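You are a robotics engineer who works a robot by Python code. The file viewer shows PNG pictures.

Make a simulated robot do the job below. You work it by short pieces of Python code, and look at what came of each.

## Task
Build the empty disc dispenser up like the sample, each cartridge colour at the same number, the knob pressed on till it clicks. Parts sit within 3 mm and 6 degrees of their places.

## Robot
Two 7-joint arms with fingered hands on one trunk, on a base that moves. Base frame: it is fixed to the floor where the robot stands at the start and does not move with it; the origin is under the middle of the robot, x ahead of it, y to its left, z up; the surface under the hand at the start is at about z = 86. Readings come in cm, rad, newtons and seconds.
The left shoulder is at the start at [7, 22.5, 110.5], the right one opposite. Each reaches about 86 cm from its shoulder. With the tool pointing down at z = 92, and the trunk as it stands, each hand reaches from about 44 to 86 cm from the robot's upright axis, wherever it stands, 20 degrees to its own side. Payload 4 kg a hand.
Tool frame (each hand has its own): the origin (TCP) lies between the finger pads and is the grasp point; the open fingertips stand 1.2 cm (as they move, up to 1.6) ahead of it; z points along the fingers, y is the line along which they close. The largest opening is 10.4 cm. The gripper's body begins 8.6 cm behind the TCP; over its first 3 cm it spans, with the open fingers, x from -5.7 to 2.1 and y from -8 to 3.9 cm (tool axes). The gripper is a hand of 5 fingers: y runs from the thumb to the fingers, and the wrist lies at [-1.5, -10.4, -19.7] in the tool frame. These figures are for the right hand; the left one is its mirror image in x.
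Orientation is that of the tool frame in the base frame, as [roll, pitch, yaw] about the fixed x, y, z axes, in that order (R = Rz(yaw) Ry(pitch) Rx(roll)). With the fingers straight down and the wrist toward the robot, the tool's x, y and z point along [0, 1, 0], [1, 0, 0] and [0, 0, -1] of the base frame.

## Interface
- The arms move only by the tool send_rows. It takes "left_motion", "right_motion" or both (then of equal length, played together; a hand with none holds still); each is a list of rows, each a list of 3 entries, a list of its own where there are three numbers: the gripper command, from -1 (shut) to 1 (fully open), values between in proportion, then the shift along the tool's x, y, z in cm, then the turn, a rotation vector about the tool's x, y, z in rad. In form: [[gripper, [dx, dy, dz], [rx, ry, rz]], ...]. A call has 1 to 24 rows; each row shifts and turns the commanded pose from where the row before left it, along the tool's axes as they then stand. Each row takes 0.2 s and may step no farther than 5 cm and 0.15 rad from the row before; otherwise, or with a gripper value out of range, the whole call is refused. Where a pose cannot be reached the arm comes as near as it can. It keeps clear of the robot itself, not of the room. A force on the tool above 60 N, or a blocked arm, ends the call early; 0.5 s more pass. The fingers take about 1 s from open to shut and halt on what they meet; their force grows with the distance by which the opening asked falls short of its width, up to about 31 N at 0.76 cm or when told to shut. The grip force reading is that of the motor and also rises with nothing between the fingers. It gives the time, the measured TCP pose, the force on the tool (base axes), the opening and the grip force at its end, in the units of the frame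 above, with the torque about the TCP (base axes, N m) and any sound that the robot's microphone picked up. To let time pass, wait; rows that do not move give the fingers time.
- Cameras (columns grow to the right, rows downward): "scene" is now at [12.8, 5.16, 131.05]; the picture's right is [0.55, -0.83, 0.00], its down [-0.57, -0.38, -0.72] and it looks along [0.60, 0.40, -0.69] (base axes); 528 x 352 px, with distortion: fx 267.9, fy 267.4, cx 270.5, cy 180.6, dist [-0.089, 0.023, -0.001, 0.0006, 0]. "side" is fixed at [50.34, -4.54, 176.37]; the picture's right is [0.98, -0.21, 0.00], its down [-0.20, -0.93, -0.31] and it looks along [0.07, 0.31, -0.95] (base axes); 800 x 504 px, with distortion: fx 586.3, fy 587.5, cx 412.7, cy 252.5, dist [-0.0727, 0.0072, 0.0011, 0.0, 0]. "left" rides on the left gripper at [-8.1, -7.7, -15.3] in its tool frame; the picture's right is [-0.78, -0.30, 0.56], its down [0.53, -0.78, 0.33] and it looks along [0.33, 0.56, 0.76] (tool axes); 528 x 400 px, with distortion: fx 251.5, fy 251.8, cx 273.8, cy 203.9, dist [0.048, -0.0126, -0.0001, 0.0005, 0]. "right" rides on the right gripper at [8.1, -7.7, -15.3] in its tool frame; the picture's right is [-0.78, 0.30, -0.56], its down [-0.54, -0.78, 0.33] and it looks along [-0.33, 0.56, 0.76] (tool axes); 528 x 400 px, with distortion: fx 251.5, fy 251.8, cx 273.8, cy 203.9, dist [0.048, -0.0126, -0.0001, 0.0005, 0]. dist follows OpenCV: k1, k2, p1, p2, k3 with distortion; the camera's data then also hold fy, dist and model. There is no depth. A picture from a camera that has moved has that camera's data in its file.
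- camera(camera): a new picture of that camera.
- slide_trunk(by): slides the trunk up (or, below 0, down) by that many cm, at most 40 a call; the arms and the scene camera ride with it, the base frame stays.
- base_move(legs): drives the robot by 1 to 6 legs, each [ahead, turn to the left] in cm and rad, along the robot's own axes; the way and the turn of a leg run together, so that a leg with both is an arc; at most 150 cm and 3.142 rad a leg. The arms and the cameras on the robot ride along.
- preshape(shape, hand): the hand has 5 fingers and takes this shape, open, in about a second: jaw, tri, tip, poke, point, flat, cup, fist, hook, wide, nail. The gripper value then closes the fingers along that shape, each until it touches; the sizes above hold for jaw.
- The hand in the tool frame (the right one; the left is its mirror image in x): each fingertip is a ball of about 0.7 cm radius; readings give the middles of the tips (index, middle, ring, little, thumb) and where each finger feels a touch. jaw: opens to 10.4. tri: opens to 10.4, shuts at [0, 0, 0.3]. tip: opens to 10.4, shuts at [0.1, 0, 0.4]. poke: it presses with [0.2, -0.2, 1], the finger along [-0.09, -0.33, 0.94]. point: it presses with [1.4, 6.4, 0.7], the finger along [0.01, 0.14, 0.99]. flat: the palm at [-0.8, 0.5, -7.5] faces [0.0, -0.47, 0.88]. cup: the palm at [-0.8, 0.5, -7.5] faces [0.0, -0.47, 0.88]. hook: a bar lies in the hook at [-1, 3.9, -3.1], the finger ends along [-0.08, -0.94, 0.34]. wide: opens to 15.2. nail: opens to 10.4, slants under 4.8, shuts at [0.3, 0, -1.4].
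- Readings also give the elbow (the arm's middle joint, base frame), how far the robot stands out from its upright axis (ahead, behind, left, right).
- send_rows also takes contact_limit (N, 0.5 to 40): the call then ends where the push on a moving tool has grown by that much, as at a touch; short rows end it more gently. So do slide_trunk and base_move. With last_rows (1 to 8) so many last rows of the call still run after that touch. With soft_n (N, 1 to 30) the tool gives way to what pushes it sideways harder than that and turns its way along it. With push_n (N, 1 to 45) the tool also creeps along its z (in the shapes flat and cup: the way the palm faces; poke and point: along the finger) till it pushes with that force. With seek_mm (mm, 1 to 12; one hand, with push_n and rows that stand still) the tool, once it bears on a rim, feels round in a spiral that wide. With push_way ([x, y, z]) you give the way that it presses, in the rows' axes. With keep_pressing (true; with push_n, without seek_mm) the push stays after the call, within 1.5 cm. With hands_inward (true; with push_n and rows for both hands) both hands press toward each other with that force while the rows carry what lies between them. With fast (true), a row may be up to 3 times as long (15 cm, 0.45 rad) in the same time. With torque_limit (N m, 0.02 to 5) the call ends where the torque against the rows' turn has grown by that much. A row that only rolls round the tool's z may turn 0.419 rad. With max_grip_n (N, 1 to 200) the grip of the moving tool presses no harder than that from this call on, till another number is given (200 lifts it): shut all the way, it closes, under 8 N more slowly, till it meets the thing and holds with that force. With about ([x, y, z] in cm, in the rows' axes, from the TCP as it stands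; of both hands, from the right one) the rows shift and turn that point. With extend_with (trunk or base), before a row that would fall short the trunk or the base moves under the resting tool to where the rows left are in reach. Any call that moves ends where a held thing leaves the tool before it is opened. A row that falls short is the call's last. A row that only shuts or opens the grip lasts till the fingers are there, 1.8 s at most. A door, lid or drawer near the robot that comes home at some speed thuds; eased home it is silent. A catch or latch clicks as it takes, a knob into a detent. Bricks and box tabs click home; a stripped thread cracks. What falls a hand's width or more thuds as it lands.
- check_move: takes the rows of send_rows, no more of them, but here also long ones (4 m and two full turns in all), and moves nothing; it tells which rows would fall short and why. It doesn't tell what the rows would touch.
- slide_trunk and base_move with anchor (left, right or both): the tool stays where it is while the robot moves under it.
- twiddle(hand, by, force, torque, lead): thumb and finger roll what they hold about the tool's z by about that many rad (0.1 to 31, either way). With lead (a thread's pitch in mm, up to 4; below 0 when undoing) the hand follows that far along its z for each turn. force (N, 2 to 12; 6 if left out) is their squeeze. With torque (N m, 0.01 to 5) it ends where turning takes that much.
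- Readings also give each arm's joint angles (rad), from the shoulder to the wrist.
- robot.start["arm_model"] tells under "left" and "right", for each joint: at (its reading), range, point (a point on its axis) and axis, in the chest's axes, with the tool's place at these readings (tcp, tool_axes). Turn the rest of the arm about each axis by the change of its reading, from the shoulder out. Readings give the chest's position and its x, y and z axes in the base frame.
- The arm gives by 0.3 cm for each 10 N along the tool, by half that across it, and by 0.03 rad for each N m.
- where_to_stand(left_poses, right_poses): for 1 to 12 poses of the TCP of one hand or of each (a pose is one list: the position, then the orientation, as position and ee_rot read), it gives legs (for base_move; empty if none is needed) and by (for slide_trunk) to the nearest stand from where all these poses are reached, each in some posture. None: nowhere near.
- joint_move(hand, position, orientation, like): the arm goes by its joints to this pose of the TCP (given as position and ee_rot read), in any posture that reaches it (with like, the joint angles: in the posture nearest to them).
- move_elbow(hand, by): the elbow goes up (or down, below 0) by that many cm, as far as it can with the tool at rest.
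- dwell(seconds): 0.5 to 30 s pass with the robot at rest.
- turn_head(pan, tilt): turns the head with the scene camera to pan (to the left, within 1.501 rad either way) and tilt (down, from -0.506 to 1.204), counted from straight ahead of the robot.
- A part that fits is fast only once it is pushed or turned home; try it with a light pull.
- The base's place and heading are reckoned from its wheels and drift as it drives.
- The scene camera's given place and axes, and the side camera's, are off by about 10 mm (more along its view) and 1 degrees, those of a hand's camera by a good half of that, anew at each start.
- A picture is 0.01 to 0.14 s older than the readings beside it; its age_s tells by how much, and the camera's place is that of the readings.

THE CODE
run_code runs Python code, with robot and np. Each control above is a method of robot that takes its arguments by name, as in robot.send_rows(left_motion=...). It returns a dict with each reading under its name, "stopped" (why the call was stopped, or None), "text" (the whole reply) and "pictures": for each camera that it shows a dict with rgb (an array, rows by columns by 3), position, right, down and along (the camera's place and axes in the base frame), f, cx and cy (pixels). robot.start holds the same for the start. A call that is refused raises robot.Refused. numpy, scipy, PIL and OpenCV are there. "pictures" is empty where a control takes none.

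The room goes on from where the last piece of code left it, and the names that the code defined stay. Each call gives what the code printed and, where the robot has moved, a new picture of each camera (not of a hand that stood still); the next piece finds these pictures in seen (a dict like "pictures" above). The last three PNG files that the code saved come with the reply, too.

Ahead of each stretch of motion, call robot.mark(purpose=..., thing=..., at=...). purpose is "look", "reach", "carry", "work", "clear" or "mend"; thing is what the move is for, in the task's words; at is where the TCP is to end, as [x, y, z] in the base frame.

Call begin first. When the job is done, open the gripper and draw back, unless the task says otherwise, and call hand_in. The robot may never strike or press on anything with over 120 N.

Request:
begin()

```text
The code runs in /workdir/runs/start0.
time_s: 0.0
left_position: [41.62, 44.76, 111.55]
left_ee_rot: [3.139, -0.001, 1.57]
left_wrist_force: [-0.8, -0.4, -0.1]
left_wrist_torque: [-0.03, -0.01, -0.01]
left_opening: 10.36
left_finger_force: 0.1
left_shape: jaw
left_fingertips: [[-0.67, 5.85, 0.3], [1.08, 5.9, 0.45], [2.78, 5.97, -0.02], [4.3, 5.69, -1.9], [-0.04, -5.93, 0.19]]
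left_joint angles: [1.866, -0.199, 1.154, 1.932, 1.794, 2.002, 1.531]
left_elbow: [38.22, 18.01, 120.89]
right_position: [37.32, 0.76, 118.08]
right_ee_rot: [-3.141, -0.002, 1.571]
right_wrist_force: [-0.7, -0.8, -0.4]
right_wrist_torque: [-0.01, 0.0, -0.02]
right_opening: 10.36
right_finger_force: 0.1
right_shape: jaw
right_fingertips: [[0.63, 5.86, 0.32], [-1.17, 5.86, 0.37], [-2.82, 5.86, -0.01], [-4.22, 5.68, -1.9], [0.01, -5.9, 0.2]]
right_joint angles: [2.171, 0.284, -1.206, 1.915, 1.651, -1.915, 1.637]
right_elbow: [33.23, -29.92, 129.27]
trunk travel left (down, up): [-60.0, 34.0]
robot x, y, heading: [0.02, 0.15, 0.003]
stands out: [49.2, 27.0, 50.9, 36.5]
chest position: [0.04, -0.03, 110.48]
chest axes: [[1.0, 0.0, -0.0002], [0.0, 1.0, -0.0001], [0.0002, 0.0001, 1.0]]
head pan, tilt: [0.586, 0.761]
at 0 s; pictures: scene, right, left, side
```

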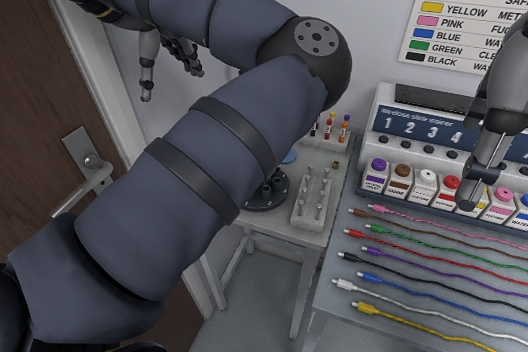

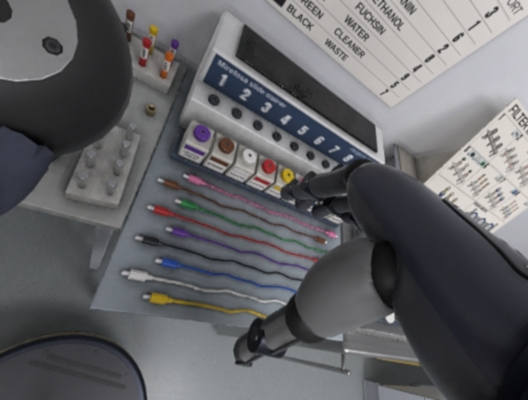

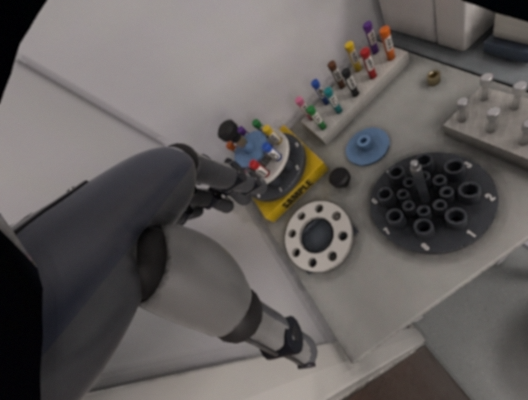

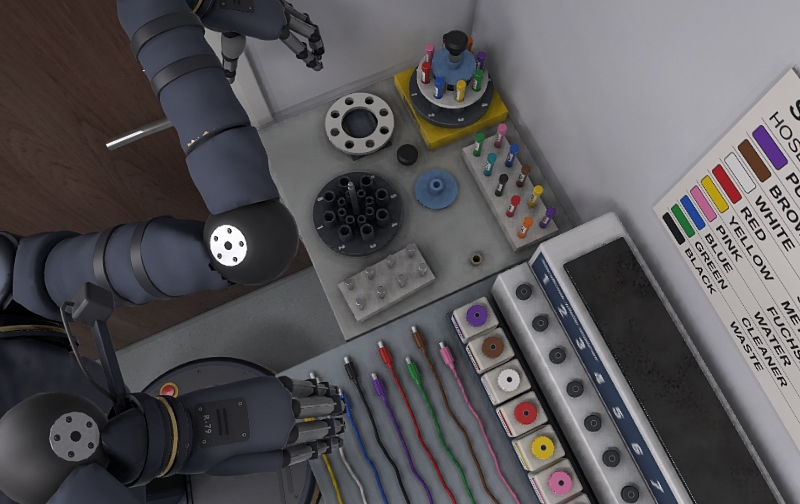

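```python
import cv2, json
from PIL import Image
print(robot.start.keys())
P=robot.start['pictures']
for k,v in P.items():
    print(k,{a:(b if a!='rgb' else b.shape) for a,b in v.items()})
def crop(pic,box,scale,name):
    rgb=pic['rgb'] if isinstance(pic,dict) else pic
    x0,y0,x1,y1=box
    im=Image.fromarray(np.asarray(rgb).astype(np.uint8)).crop(box).resize((int((x1-x0)*scale),int((y1-y0)*scale)),Image.LANCZOS)
    im.save(name)
crop(P['side'],(300,10,580,340),4,'a.png')
crop(P['left'],(200,0,528,300),4,'b.png')
print(robot.start['arm_model'])
```

```text
dict_keys(['stopped', 'text', 'time_s', 'left_position', 'left_ee_rot', 'left_wrist_force', 'left_wrist_torque', 'left_opening', 'left_finger_force', 'left_shape', 'left_fingertips', 'left_joint angles', 'left_elbow', 'right_position', 'right_ee_rot', 'right_wrist_force', 'right_wrist_torque', 'right_opening', 'right_finger_force', 'right_shape', 'right_fingertips', 'right_joint angles', 'right_elbow', 'trunk travel left (down, up)', 'robot x, y, heading', 'stands out', 'chest position', 'chest axes', 'head pan, tilt', 'pictures', 'arm_model'])
scene {'position': array([ 12.8 ,   5.16, 131.05]), 'right': array([ 0.5536, -0.8328,  0.    ]), 'down': array([-0.5748, -0.382 , -0.7237]), 'along': array([ 0.6026,  0.4006, -0.6902]), 'f': 267.9, 'cx': 270.5, 'cy': 180.6, 'fy': 267.4, 'dist': array([-0.089 ,  0.023 , -0.001 ,  0.0006,  0.    ]), 'model': 'radial', 'age_s': 0.031, 'rgb': (352, 528, 3)}
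right {'position': array([ 29.89,   8.87, 133.45]), 'right': array([ 0.2964, -0.7775,  0.5547]), 'down': array([-0.7774, -0.5337, -0.3329]), 'along': array([ 0.5548, -0.3326, -0.7626]), 'f': 251.5, 'cx': 273.8, 'cy': 203.9, 'fy': 251.8, 'dist': array([ 0.048 , -0.0126, -0.0001,  0.0005,  0.    ]), 'model': 'radial', 'age_s': 0.052, 'rgb': (400, 528, 3)}
left {'position': array([ 34.07,  36.57, 126.73]), 'right': array([-0.295 , -0.7772, -0.5558]), 'down': array([-0.7762,  0.5341, -0.335 ]), 'along': array([ 0.5571,  0.3326, -0.7609]), 'f': 251.5, 'cx': 273.8, 'cy': 203.9, 'fy': 251.8, 'dist': array([ 0.048 , -0.0126, -0.0001,  0.0005,  0.    ]), 'model': 'radial', 'age_s': 0.047, 'rgb': (400, 528, 3)}
side {'position': array([ 50.34,  -4.54, 176.37]), 'right': array([ 0.9778, -0.2095,  0.    ]), 'down': array([-0.1989, -0.9282, -0.3143]), 'along': array([ 0.0659,  0.3074, -0.9493]), 'f': 586.3, 'cx': 412.7, 'cy': 252.5, 'fy': 587.5, 'dist': array([-0.0727,  0.0072,  0.0011,  0.    ,  0.    ]), 'model': 'radial', 'age_s': 0.047, 'rgb': (504, 800, 3)}
{'left': {'at': [1.86611, -0.19897, 1.15349, 1.93225, 1.79507, 2.00119, 1.5303], 'range': [[-1.15192, 2.96706], [-0.40143, 2.56563], [-2.56563, 2.56563], [0.03491, 2.51327], [-2.86234, 2.86234], [-2.00713, 2.00713], [-3.00197, 3.00197]], 'point': [[6.98, 15.49, 0.01], [6.98, 22.49, 0.01], [16.26, 20.53, 2.83], [38.04, 17.76, 10.31], [37.05, 27.03, 14.24], [31.14, 46.17, 20.8], [34.45, 46.17, 16.4]], 'axis': [[0.0, -1.0, -0.0001], [-0.2911, -0.0001, 0.9567], [-0.9378, 0.1977, -0.2854], [-0.3428, -0.3974, 0.8512], [0.2804, -0.9081, -0.3111], [-0.7979, -0.0403, -0.6014], [-0.6019, 0.0, 0.7986]], 'slides': [False, False, False, False, False, False, False], 'tcp': [41.59, 44.67, 1.07], 'tool_axes': [[0.0001, 1.0, 0.0001], [1.0, -0.0001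, 0.0001], [0.0001, 0.0001, -1.0]]}, 'right': {'at': [2.17189, 0.28431, -1.20672, 1.9141, 1.65091, -1.91463, 1.63642], 'range': [[-1.15192, 2.96706], [-0.40143, 2.56563], [-2.56563, 2.56563], [0.03491, 2.51327], [-2.86234, 2.86234], [-2.00713, 2.00713], [-3.00197, 3.00197]], 'point': [[6.98, -15.51, 0.01], [6.98, -22.51, 0.01], [14.82, -25.29, 5.38], [33.13, -29.97, 18.81], [32.12, -20.58, 22.44], [26.8, -0.79, 27.36], [30.11, -0.78, 22.97]], 'axis': [[0.0, -1.0, -0.0001], [0.5657, 0.0001, -0.8246], [0.7915, -0.2805, 0.543], [-0.611, -0.3419, 0.714], [-0.2526, 0.939, 0.2334], [0.7967, 0.065, 0.6009], [0.6021, 0.0015, -0.7984]], 'slides': [False, False, False, False, False, False, False], 'tcp': [37.25, 0.75, 7.65], 'tool_axes': [[-0.0004, 1.0, 0.0015], [1.0, 0.0004, 0.0003], [0.0003, 0.0015, -1.0]]}}
at 0 s; pictures: a.png, b.png
```

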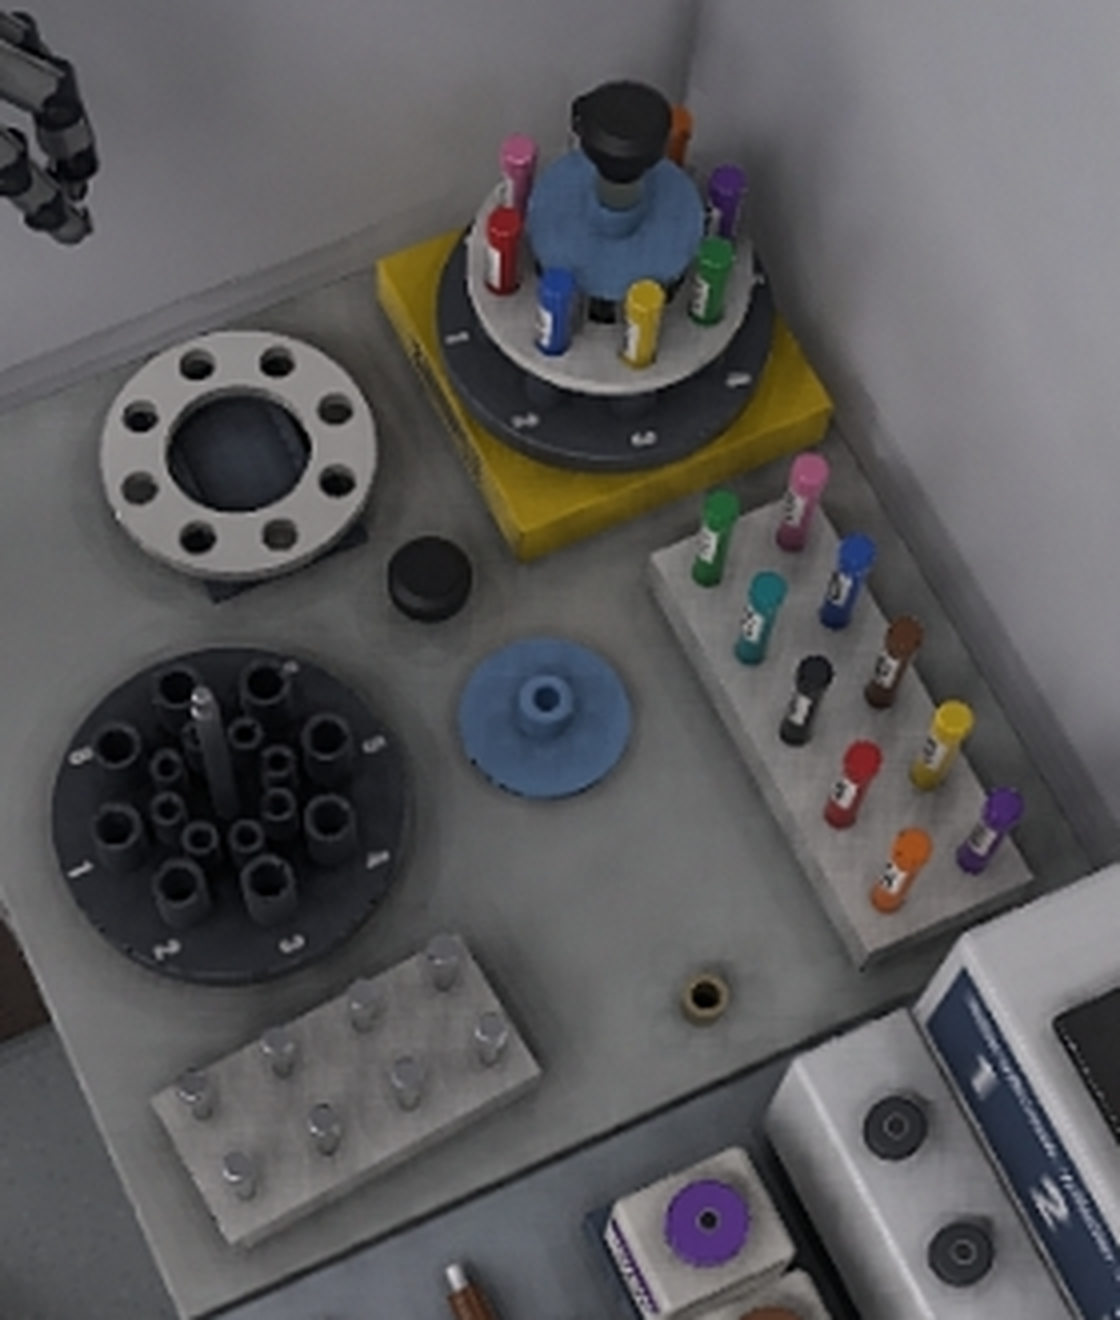

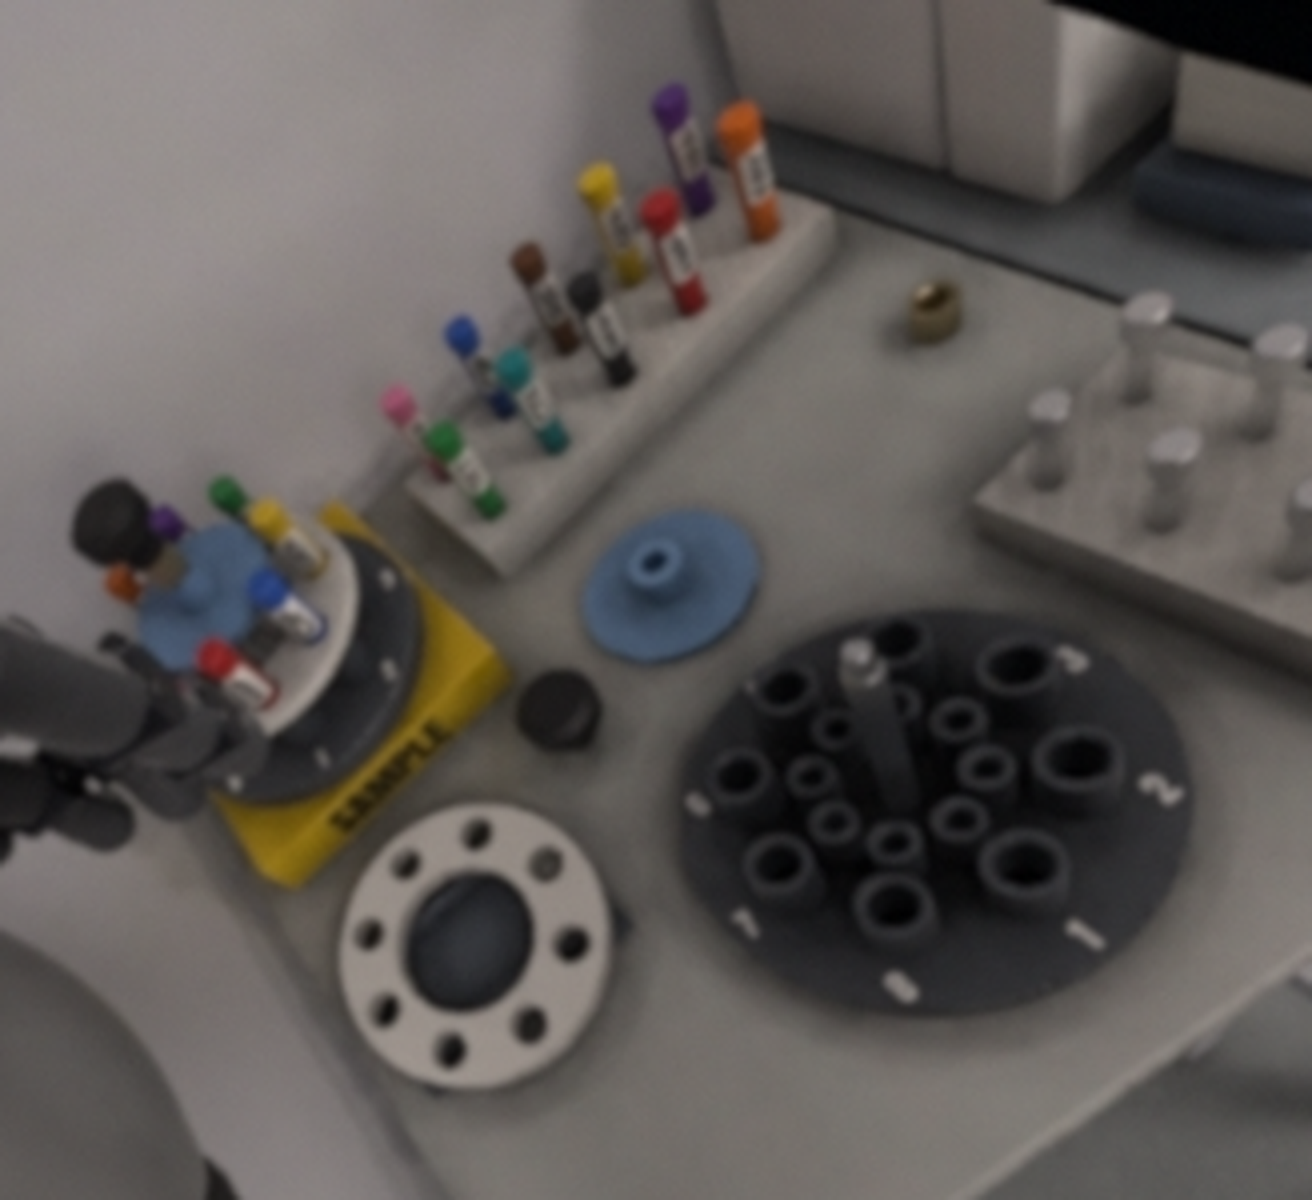

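```python
from scipy.spatial.transform import Rotation as Rot
from scipy.optimize import least_squares
def Kmat(p): return np.array([[p['f'],0,p['cx']],[0,p['fy'],p['cy']],[0,0,1.]])
def Rcam(p):
    R=np.array([p['right'],p['down'],p['along']],float)
    U,S,Vt=np.linalg.svd(R); return U@Vt
def proj(p,X):
    X=np.atleast_2d(np.array(X,float)); Xc=(X-p['position'])@Rcam(p).T
    uv,_=cv2.projectPoints(Xc,np.zeros(3),np.zeros(3),Kmat(p),np.array(p['dist'],float))
    return uv[:,0,:]
def ray(p,uv):
    uv=np.atleast_2d(np.array(uv,float))
    n=cv2.undistortPointsIter(uv[:,None,:],Kmat(p),np.array(p['dist'],float),None,None,(cv2.TERM_CRITERIA_COUNT|cv2.TERM_CRITERIA_EPS,50,1e-10))[:,0,:]
    d=np.c_[n,np.ones(len(n))]@Rcam(p); return d/np.linalg.norm(d,axis=1)[:,None]
def onz(p,uv,z):
    d=ray(p,uv); t=(z-p['position'][2])/d[:,2]; return p['position']+d*t[:,None]
def tri(obs):
    A=np.zeros((3,3));b=np.zeros(3);L=[]
    for p,uv in obs:
        d=ray(p,uv)[0];M=np.eye(3)-np.outer(d,d);A+=M;b+=M@p['position'];L.append((M,p['position']))
    X=np.linalg.solve(A,b); return X,[round(float(np.linalg.norm(M@(X-o))),2) for M,o in L]
def avg(cam,n=8):
    ims=[]
    for i in range(n):
        r=robot.camera(camera=cam); p=r['pictures'][cam]; ims.append(p['rgb'].astype(float))
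    q=dict(p); q['rgb']=np.mean(ims,0); return q
def crop(pic,box,scale,name,gamma=1.0,grid=0,pts=None):
    rgb=np.asarray(pic['rgb'] if isinstance(pic,dict) else pic).astype(np.float32)
    x0,y0,x1,y1=box
    rgb=255*(np.clip(rgb,0,255)/255)**gamma
    W,H=int((x1-x0)*scale),int((y1-y0)*scale)
    M=np.array([[scale,0,-x0*scale],[0,scale,-y0*scale]],float)   # out = (in - x0)*scale
    im=np.clip(cv2.warpAffine(rgb,M,(W,H),flags=cv2.INTER_CUBIC),0,255).astype(np.uint8).copy()
    if grid:
        for x in range((x0//grid+1)*grid,x1,grid):
            cv2.line(im,(int((x-x0)*scale),0),(int((x-x0)*scale),10),(255,255,0),1);cv2.putText(im,str(x),(int((x-x0)*scale)-12,22),0,0.4,(255,255,0),1)
        for y in range((y0//grid+1)*grid,y1,grid):
            cv2.line(im,(0,int((y-y0)*scale)),(10,int((y-y0)*scale)),(255,255,0),1);cv2.putText(im,str(y),(12,int((y-y0)*scale)+4),0,0.4,(255,255,0),1)
    if pts is not None:
        for u,v in pts:
            cv2.circle(im,(int(round((u-x0)*scale*16)),int(round((v-y0)*scale*16))),20,(0,255,0),-1,cv2.LINE_AA,4)
    if name: Image.fromarray(im).save(name)
    return im
S0=avg('side',12); L0=avg('left',12); R0=avg('right',8); C0=avg('scene',8)
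crop(S0,(390,20,520,155),9,'a.png',0.7,10)
crop(L0,(205,105,340,230),9,'b.png',0.7,10)
crop(S0,(305,160,445,330),8,'c.png',0.6,10)
```

```text
at 0 s; pictures: a.png, b.png, c.png
```

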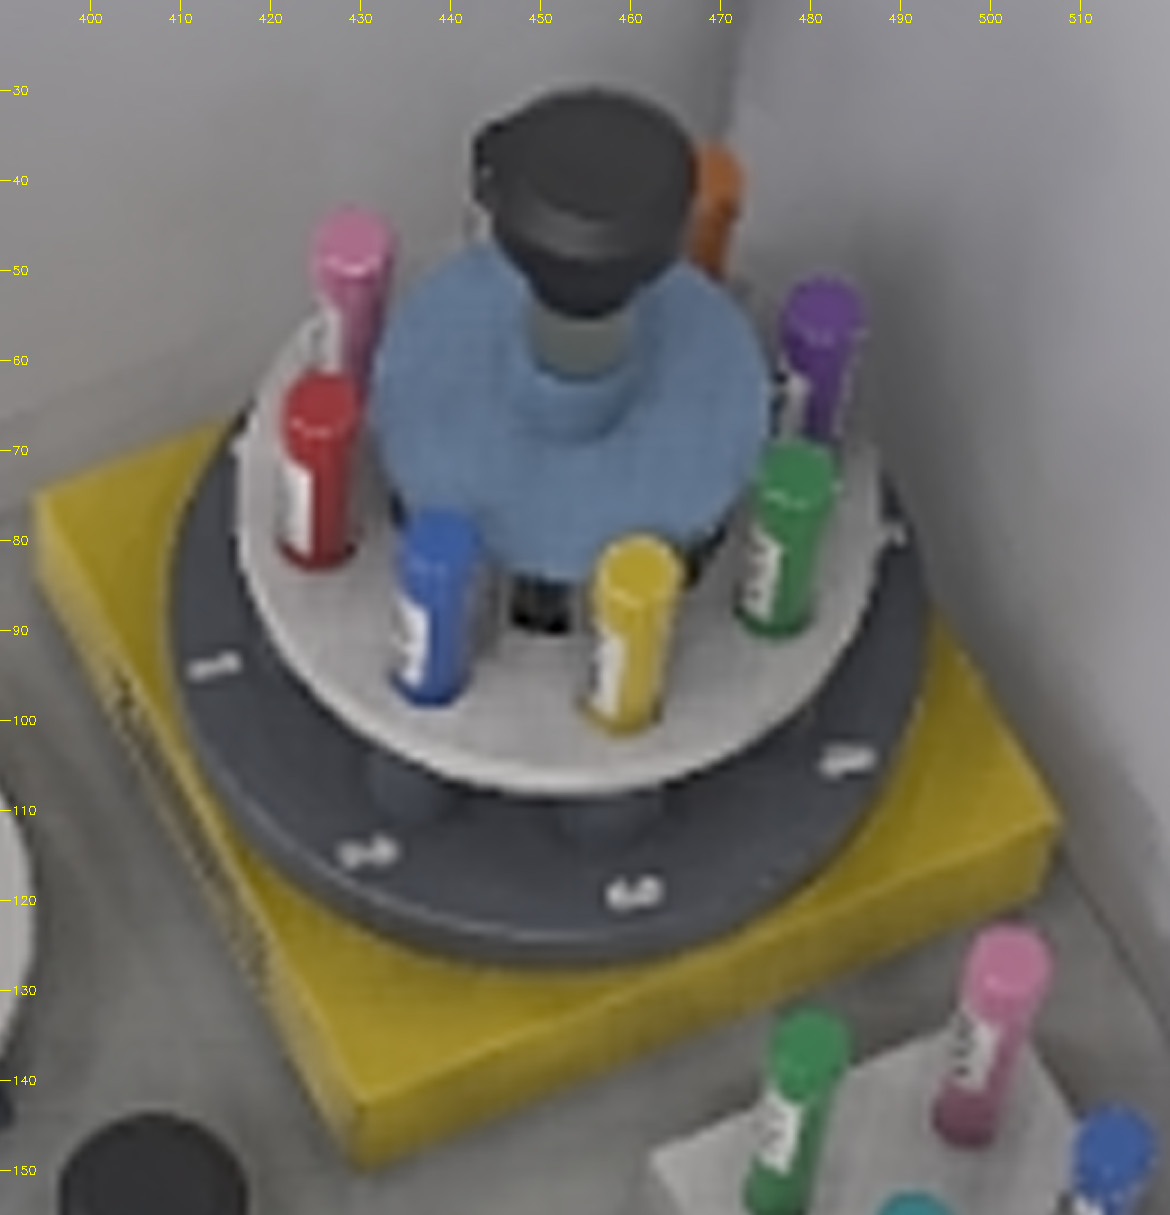

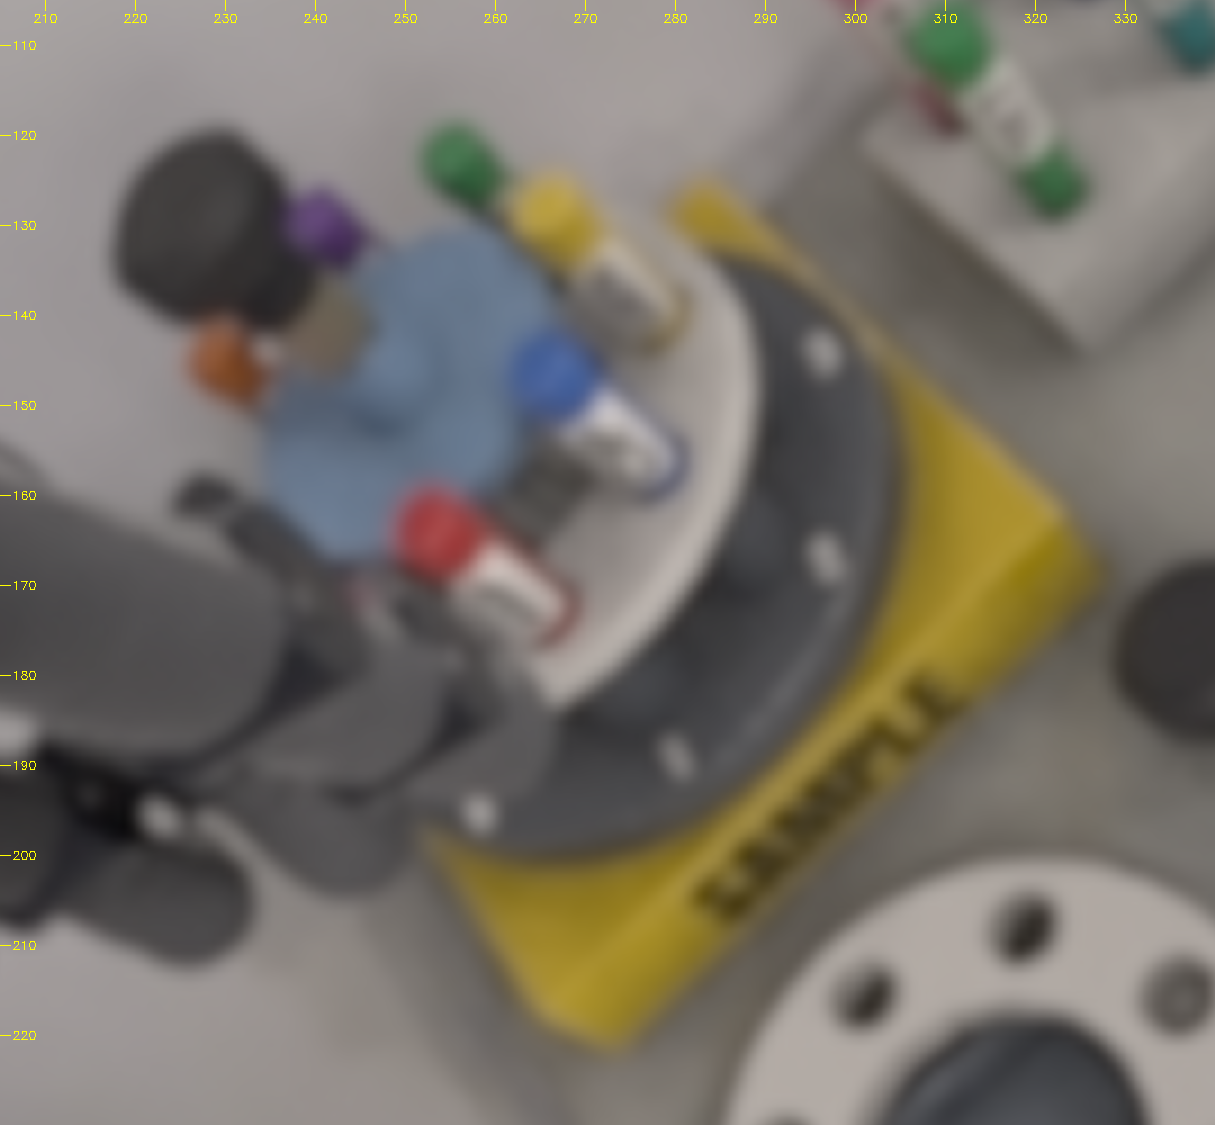

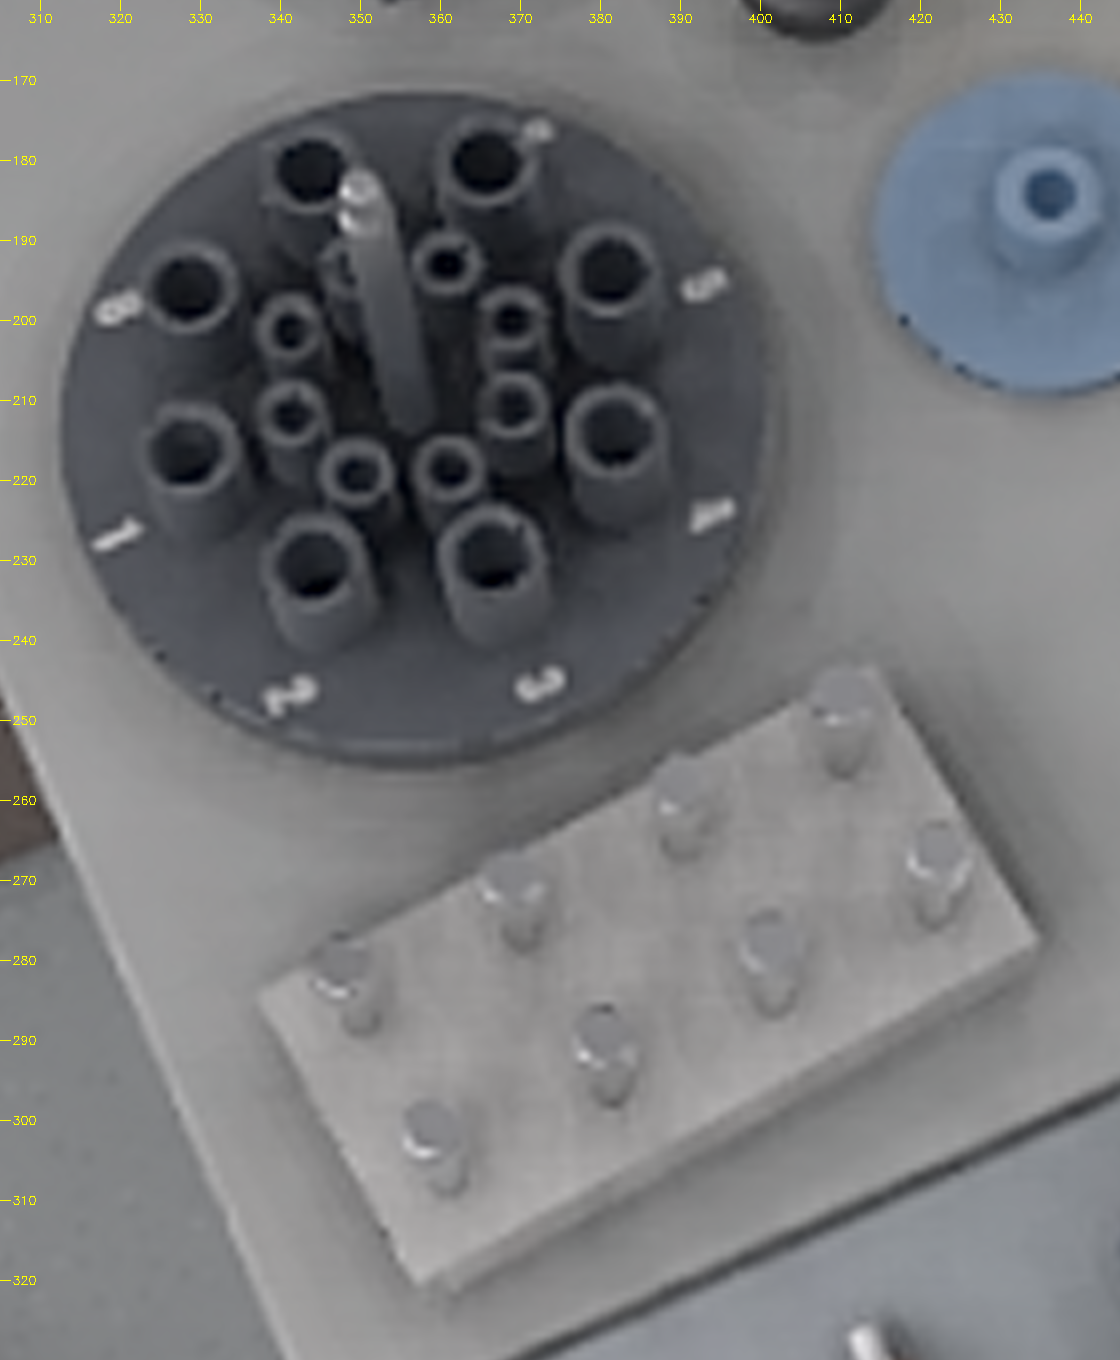

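```python
crop(L0,(360,130,510,270),8,'a.png',0.6,10)
crop(L0,(285,10,470,170),7,'b.png',0.7,10)
crop(S0,(450,115,570,275),8,'c.png',0.7,10)
```

```text
at 0 s; pictures: a.png, b.png, c.png
```

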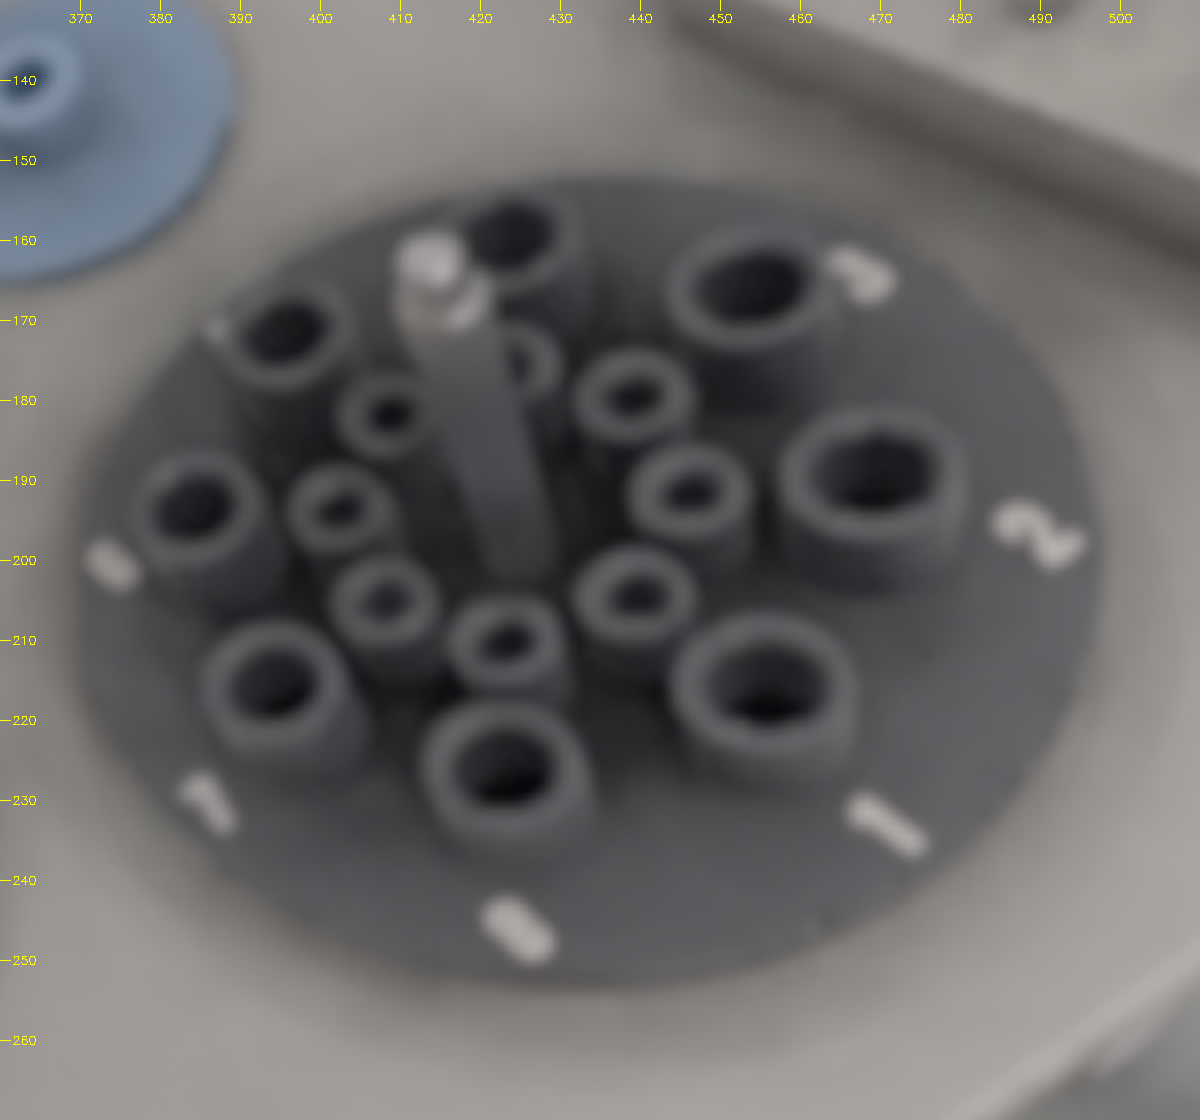

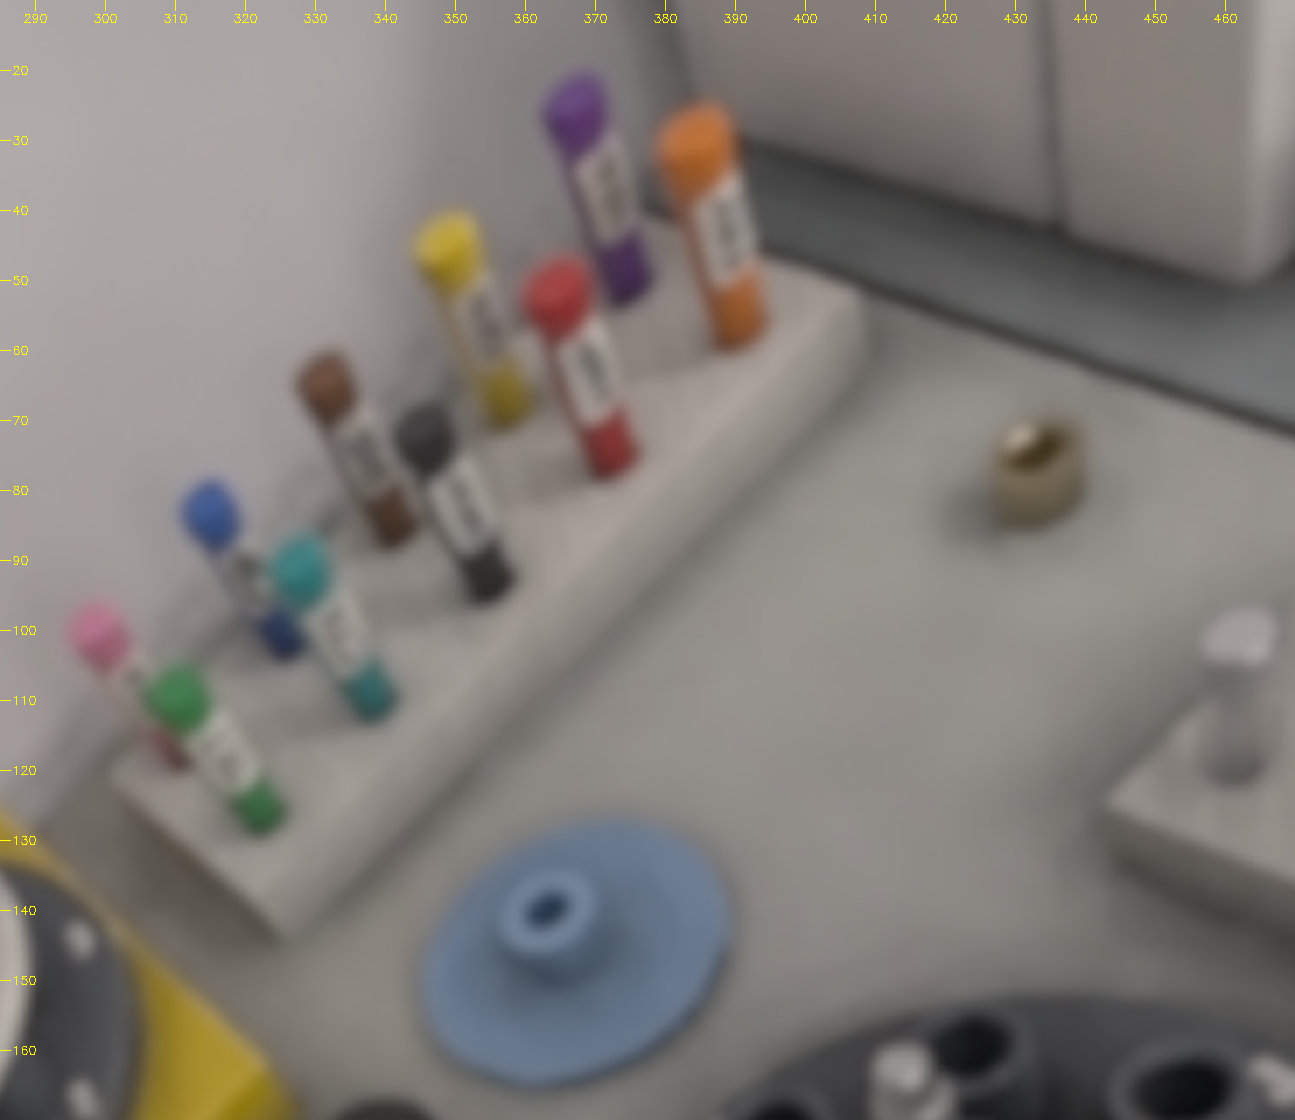

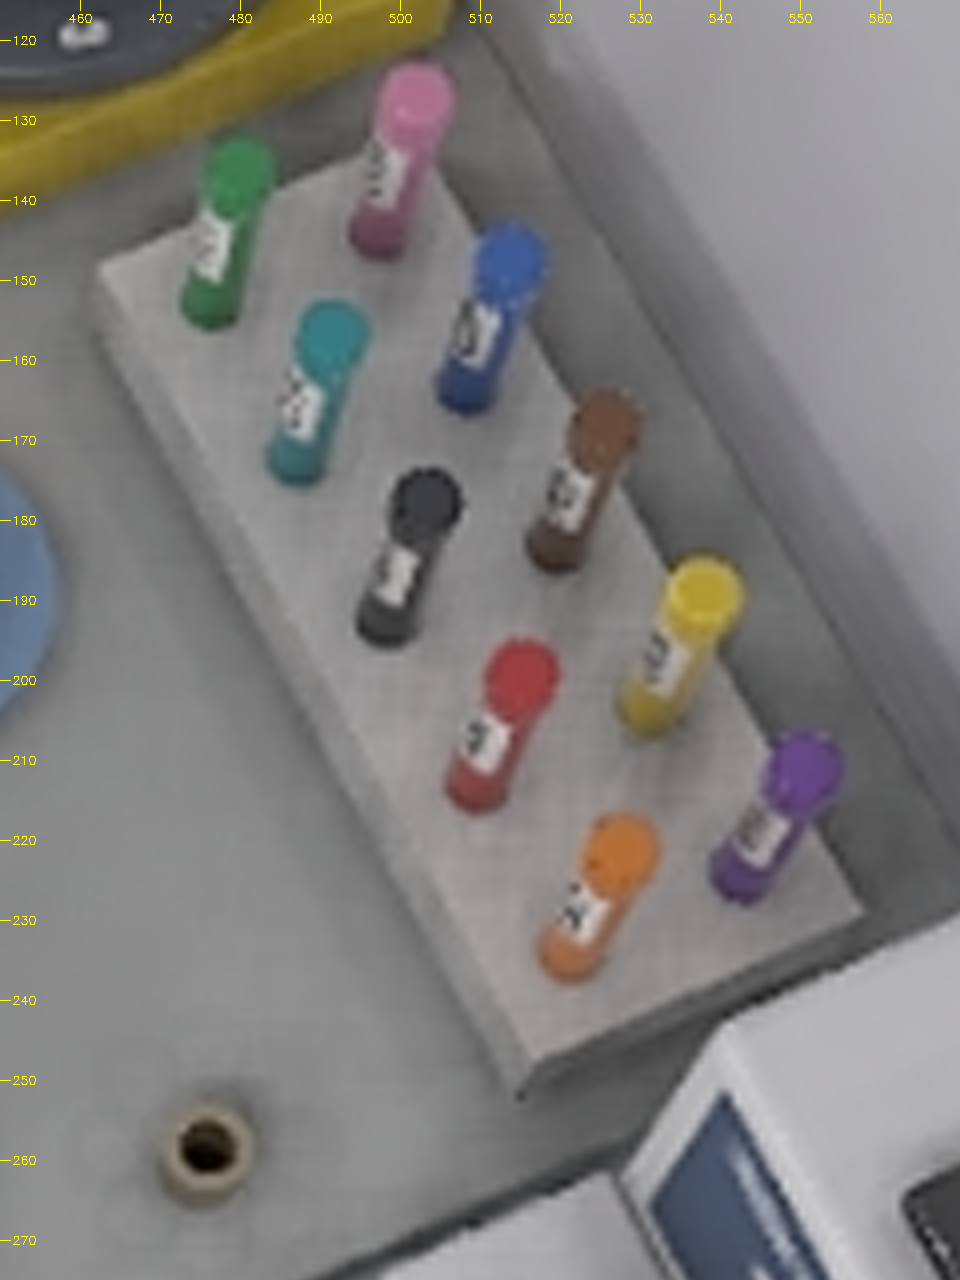

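```python
def s(x,y,x0,y0,k): return (x0+x/k,y0+y/k)
sb=lambda x,y:s(x,y,305,160,8)
lb=lambda x,y:s(x,y,360,130,8)
sr=lambda x,y:s(x,y,450,115,8)
lr=lambda x,y:s(x,y,285,10,7)
ss=lambda x,y:s(x,y,390,20,9)
ls=lambda x,y:s(x,y,205,105,9)
OB={
'o1':(sb(186,452),lb(762,685)),'o2':(sb(314,563),lb(868,475)),'o3':(sb(490,553),lb(752,289)),'o4':(sb(614,433),lb(510,236)),
'o5':(sb(609,270),lb(286,334)),'o6':(sb(486,162),lb(195,508)),'o7':(sb(310,170),lb(272,686)),'o8':(sb(187,287),lb(503,765)),
'i1':(sb(292,415),lb(634,595)),'i2':(sb(356,473),lb(689,492)),'i3':(sb(448,468),lb(634,396)),'i5':(sb(511,319),lb(390,414)),
'i6':(sb(446,263),lb(340,510)),'i8':(sb(288,328),lb(507,641)),
'post':(sb(357,186),lb(432,258)),
'n1':(sb(115,536),lb(886,824)),'n2':(sb(291,694),lb(1037,535)),'n3':(sb(540,684),lb(862,274)),'n8':(sb(119,308),lb(518,930)),
'green':(sr(240,170),lr(180,692)),'pink':(sr(417,94),lr(99,628)),'blue':(sr(511,259),lr(210,508)),'teal':(sr(332,334),lr(300,563)),
'black':(sr(427,501),lr(424,430)),'brown':(sr(606,425),lr(325,378)),'red':(sr(523,674),lr(558,286)),'yellow':(sr(706,591),lr(447,240)),
'orange':(sr(623,849),lr(697,133)),'purple':(sr(806,766),lr(575,102)),
'bush':(sr(208,1147),lr(1036,447)),'plate':(sb(1049,194),lr(547,909)),
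'pinA':(sb(843,695),lr(1240,635)),
'rackc1':(sr(100,267),lr(283,925)),'rackc2':(sr(530,1062),lr(858,298)),
's_red':(ss(322,402),ls(435,527)),'s_blue':(ss(440,540),ls(552,370)),'s_yel':(ss(641,568),ls(553,212)),'s_green':(ss(797,473),ls(457,157)),'s_pur':(ss(824,307),ls(318,220)),'s_knob':(ss(595,150),ls(185,212)),
's_n1':(ss(214,665),ls(677,757)),'s_n2':(ss(368,853),ls(826,557)),'s_n3':(ss(635,892),ls(821,352)),
}
X0={}
for k,(a,b) in OB.items():
    X,e=tri([(S0,a),(L0,b)]);X0[k]=X;print(k,X.round(2),e)
```

```text
o1 [44.06 31.09 91.58] [0.63, 0.63]
o2 [46.09 28.26 91.61] [0.66, 0.66]
o3 [49.45 27.66 91.71] [0.68, 0.68]
o4 [52.32 29.57 91.7 ] [0.65, 0.65]
o5 [52.97 33.08 91.49] [0.59, 0.59]
o6 [51.03 35.94 91.36] [0.59, 0.59]
o7 [47.56 36.57 91.33] [0.57, 0.57]
o8 [44.69 34.51 91.56] [0.61, 0.61]
i1 [46.22 31.55 91.19] [0.63, 0.63]
i2 [47.23 30.05 91.25] [0.64, 0.64]
i3 [49.   29.74 91.29] [0.65, 0.65]
i5 [50.84 32.59 91.19] [0.62, 0.62]
i6 [49.82 34.1  91.08] [0.61, 0.61]
i8 [46.47 33.35 91.24] [0.62, 0.62]
post [48.56 32.03 99.62] [0.57, 0.57]
n1 [42.17 30.68 89.14] [0.65, 0.65]
n2 [44.99 26.65 89.11] [0.71, 0.71]
n3 [49.86 25.75 89.14] [0.7, 0.7]
n8 [43.06 35.64 88.81] [0.63, 0.63]
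green [70.05 37.8  95.15] [0.49, 0.49]
pink [73.86 38.64 95.24] [0.52, 0.52]
blue [74.7  34.77 95.22] [0.51, 0.51]
teal [70.83 33.89 95.27] [0.52, 0.52]
black [71.66 30.05 95.32] [0.54, 0.54]
brown [75.47 30.89 95.37] [0.51, 0.51]
red [72.42 26.15 95.47] [0.58, 0.58]
yellow [76.27 27.03 95.55] [0.57, 0.57]
orange [73.22 22.3  95.64] [0.61, 0.61]
purple [77.08 23.21 95.54] [0.6, 0.6]
bush [65.37 20.22 89.25] [0.62, 0.62]
plate [62.17 33.7  89.6 ] [0.52, 0.52]
pinA [55.4  22.67 93.9 ] [0.64, 0.64]
rackc1 [67.97 39.33 88.5 ] [0.87, 0.87]
rackc2 [71.83 20.34 89.91] [0.65, 0.65]
s_red [64.12 50.05 98.82] [0.38, 0.38]
s_blue [65.42 46.72 98.94] [0.44, 0.44]
s_yel [68.65 45.38 99.09] [0.42, 0.42]
s_green [71.77 46.7  99.11] [0.41, 0.41]
s_pur [73.13 50.02 99.11] [0.36, 0.36]
s_knob [ 68.67  50.07 104.27] [0.42, 0.42]
s_n1 [62.17 50.07 91.4 ] [0.35, 0.35]
s_n2 [64.02 45.34 91.66] [0.38, 0.38]
s_n3 [68.61 43.46 91.75] [0.38, 0.38]
at 0 s; pictures: none, as the robot has not moved
```

```python
for n,uv in dict(tl=(263,128),fr=(347,340),wallL1=(300,113),wallL2=(390,76),wallB1=(520,132),wallB2=(570,215),rb=(560,238)).items():
    print(n,onz(S0,uv,86.5).round(1))
crop(S0,(0,0,400,300),3,'a.png',0.7,20)
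crop(S0,(315,85,425,175),10,'b.png',0.7,10)
crop(L0,(275,160,375,285),9,'c.png',0.7,10)
AM=robot.start['arm_model']
def fk(q,side='left',full=False):
    m=AM[side]; R=np.eye(3); t=np.zeros(3); pts=[];ax=[]
    for i in range(7):
        a=np.array(m['axis'][i],float);a/=np.linalg.norm(a);p=np.array(m['point'][i],float)
        pts.append(R@p+t);ax.append(R@a)
        Ri=Rot.from_rotvec(a*(q[i]-m['at'][i])).as_matrix()
        t=R@(p-Ri@p)+t; R=R@Ri
    T=R@np.array(m['tcp'])+t; A=R@np.array(m['tool_axes']).T
    return (T,A,np.array(pts),np.array(ax)) if full else (T,A)
print(fk(AM['left']['at'],full=True))
```

```text
tl [[35.7 52.5 86.5]]
fr [[43.7 12.8 86.5]]
wallL1 [[42.5 54.1 86.5]]
wallL2 [[59.6 58.2 86.5]]
wallB1 [[79.5 42.2 86.5]]
wallB2 [[83.5 25.5 86.5]]
rb [[80.7 22.  86.5]]
(array([41.59, 44.67,  1.07]), array([[ 1.e-04,  1.e+00,  1.e-04],
       [ 1.e+00, -1.e-04,  1.e-04],
       [ 1.e-04,  1.e-04, -1.e+00]]), array([[6.980e+00, 1.549e+01, 1.000e-02],
       [6.980e+00, 2.249e+01, 1.000e-02],
       [1.626e+01, 2.053e+01, 2.830e+00],
       [3.804e+01, 1.776e+01, 1.031e+01],
       [3.705e+01, 2.703e+01, 1.424e+01],
       [3.114e+01, 4.617e+01, 2.080e+01],
       [3.445e+01, 4.617e+01, 1.640e+01]]), array([[ 0.00000000e+00, -9.99999995e-01, -9.99999995e-05],
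       [-2.91097946e-01, -9.99992945e-05,  9.56693251e-01],
       [-9.37796582e-01,  1.97699279e-01, -2.85398960e-01],
       [-3.42803421e-01, -3.97403966e-01,  8.51208495e-01],
       [ 2.80392572e-01, -9.08075945e-01, -3.11091759e-01],
       [-7.97919765e-01, -4.03009983e-02, -6.01414897e-01],
       [-6.01886286e-01,  0.00000000e+00,  7.98581805e-01]]))
at 0 s; pictures: a.png, b.png, c.png
```

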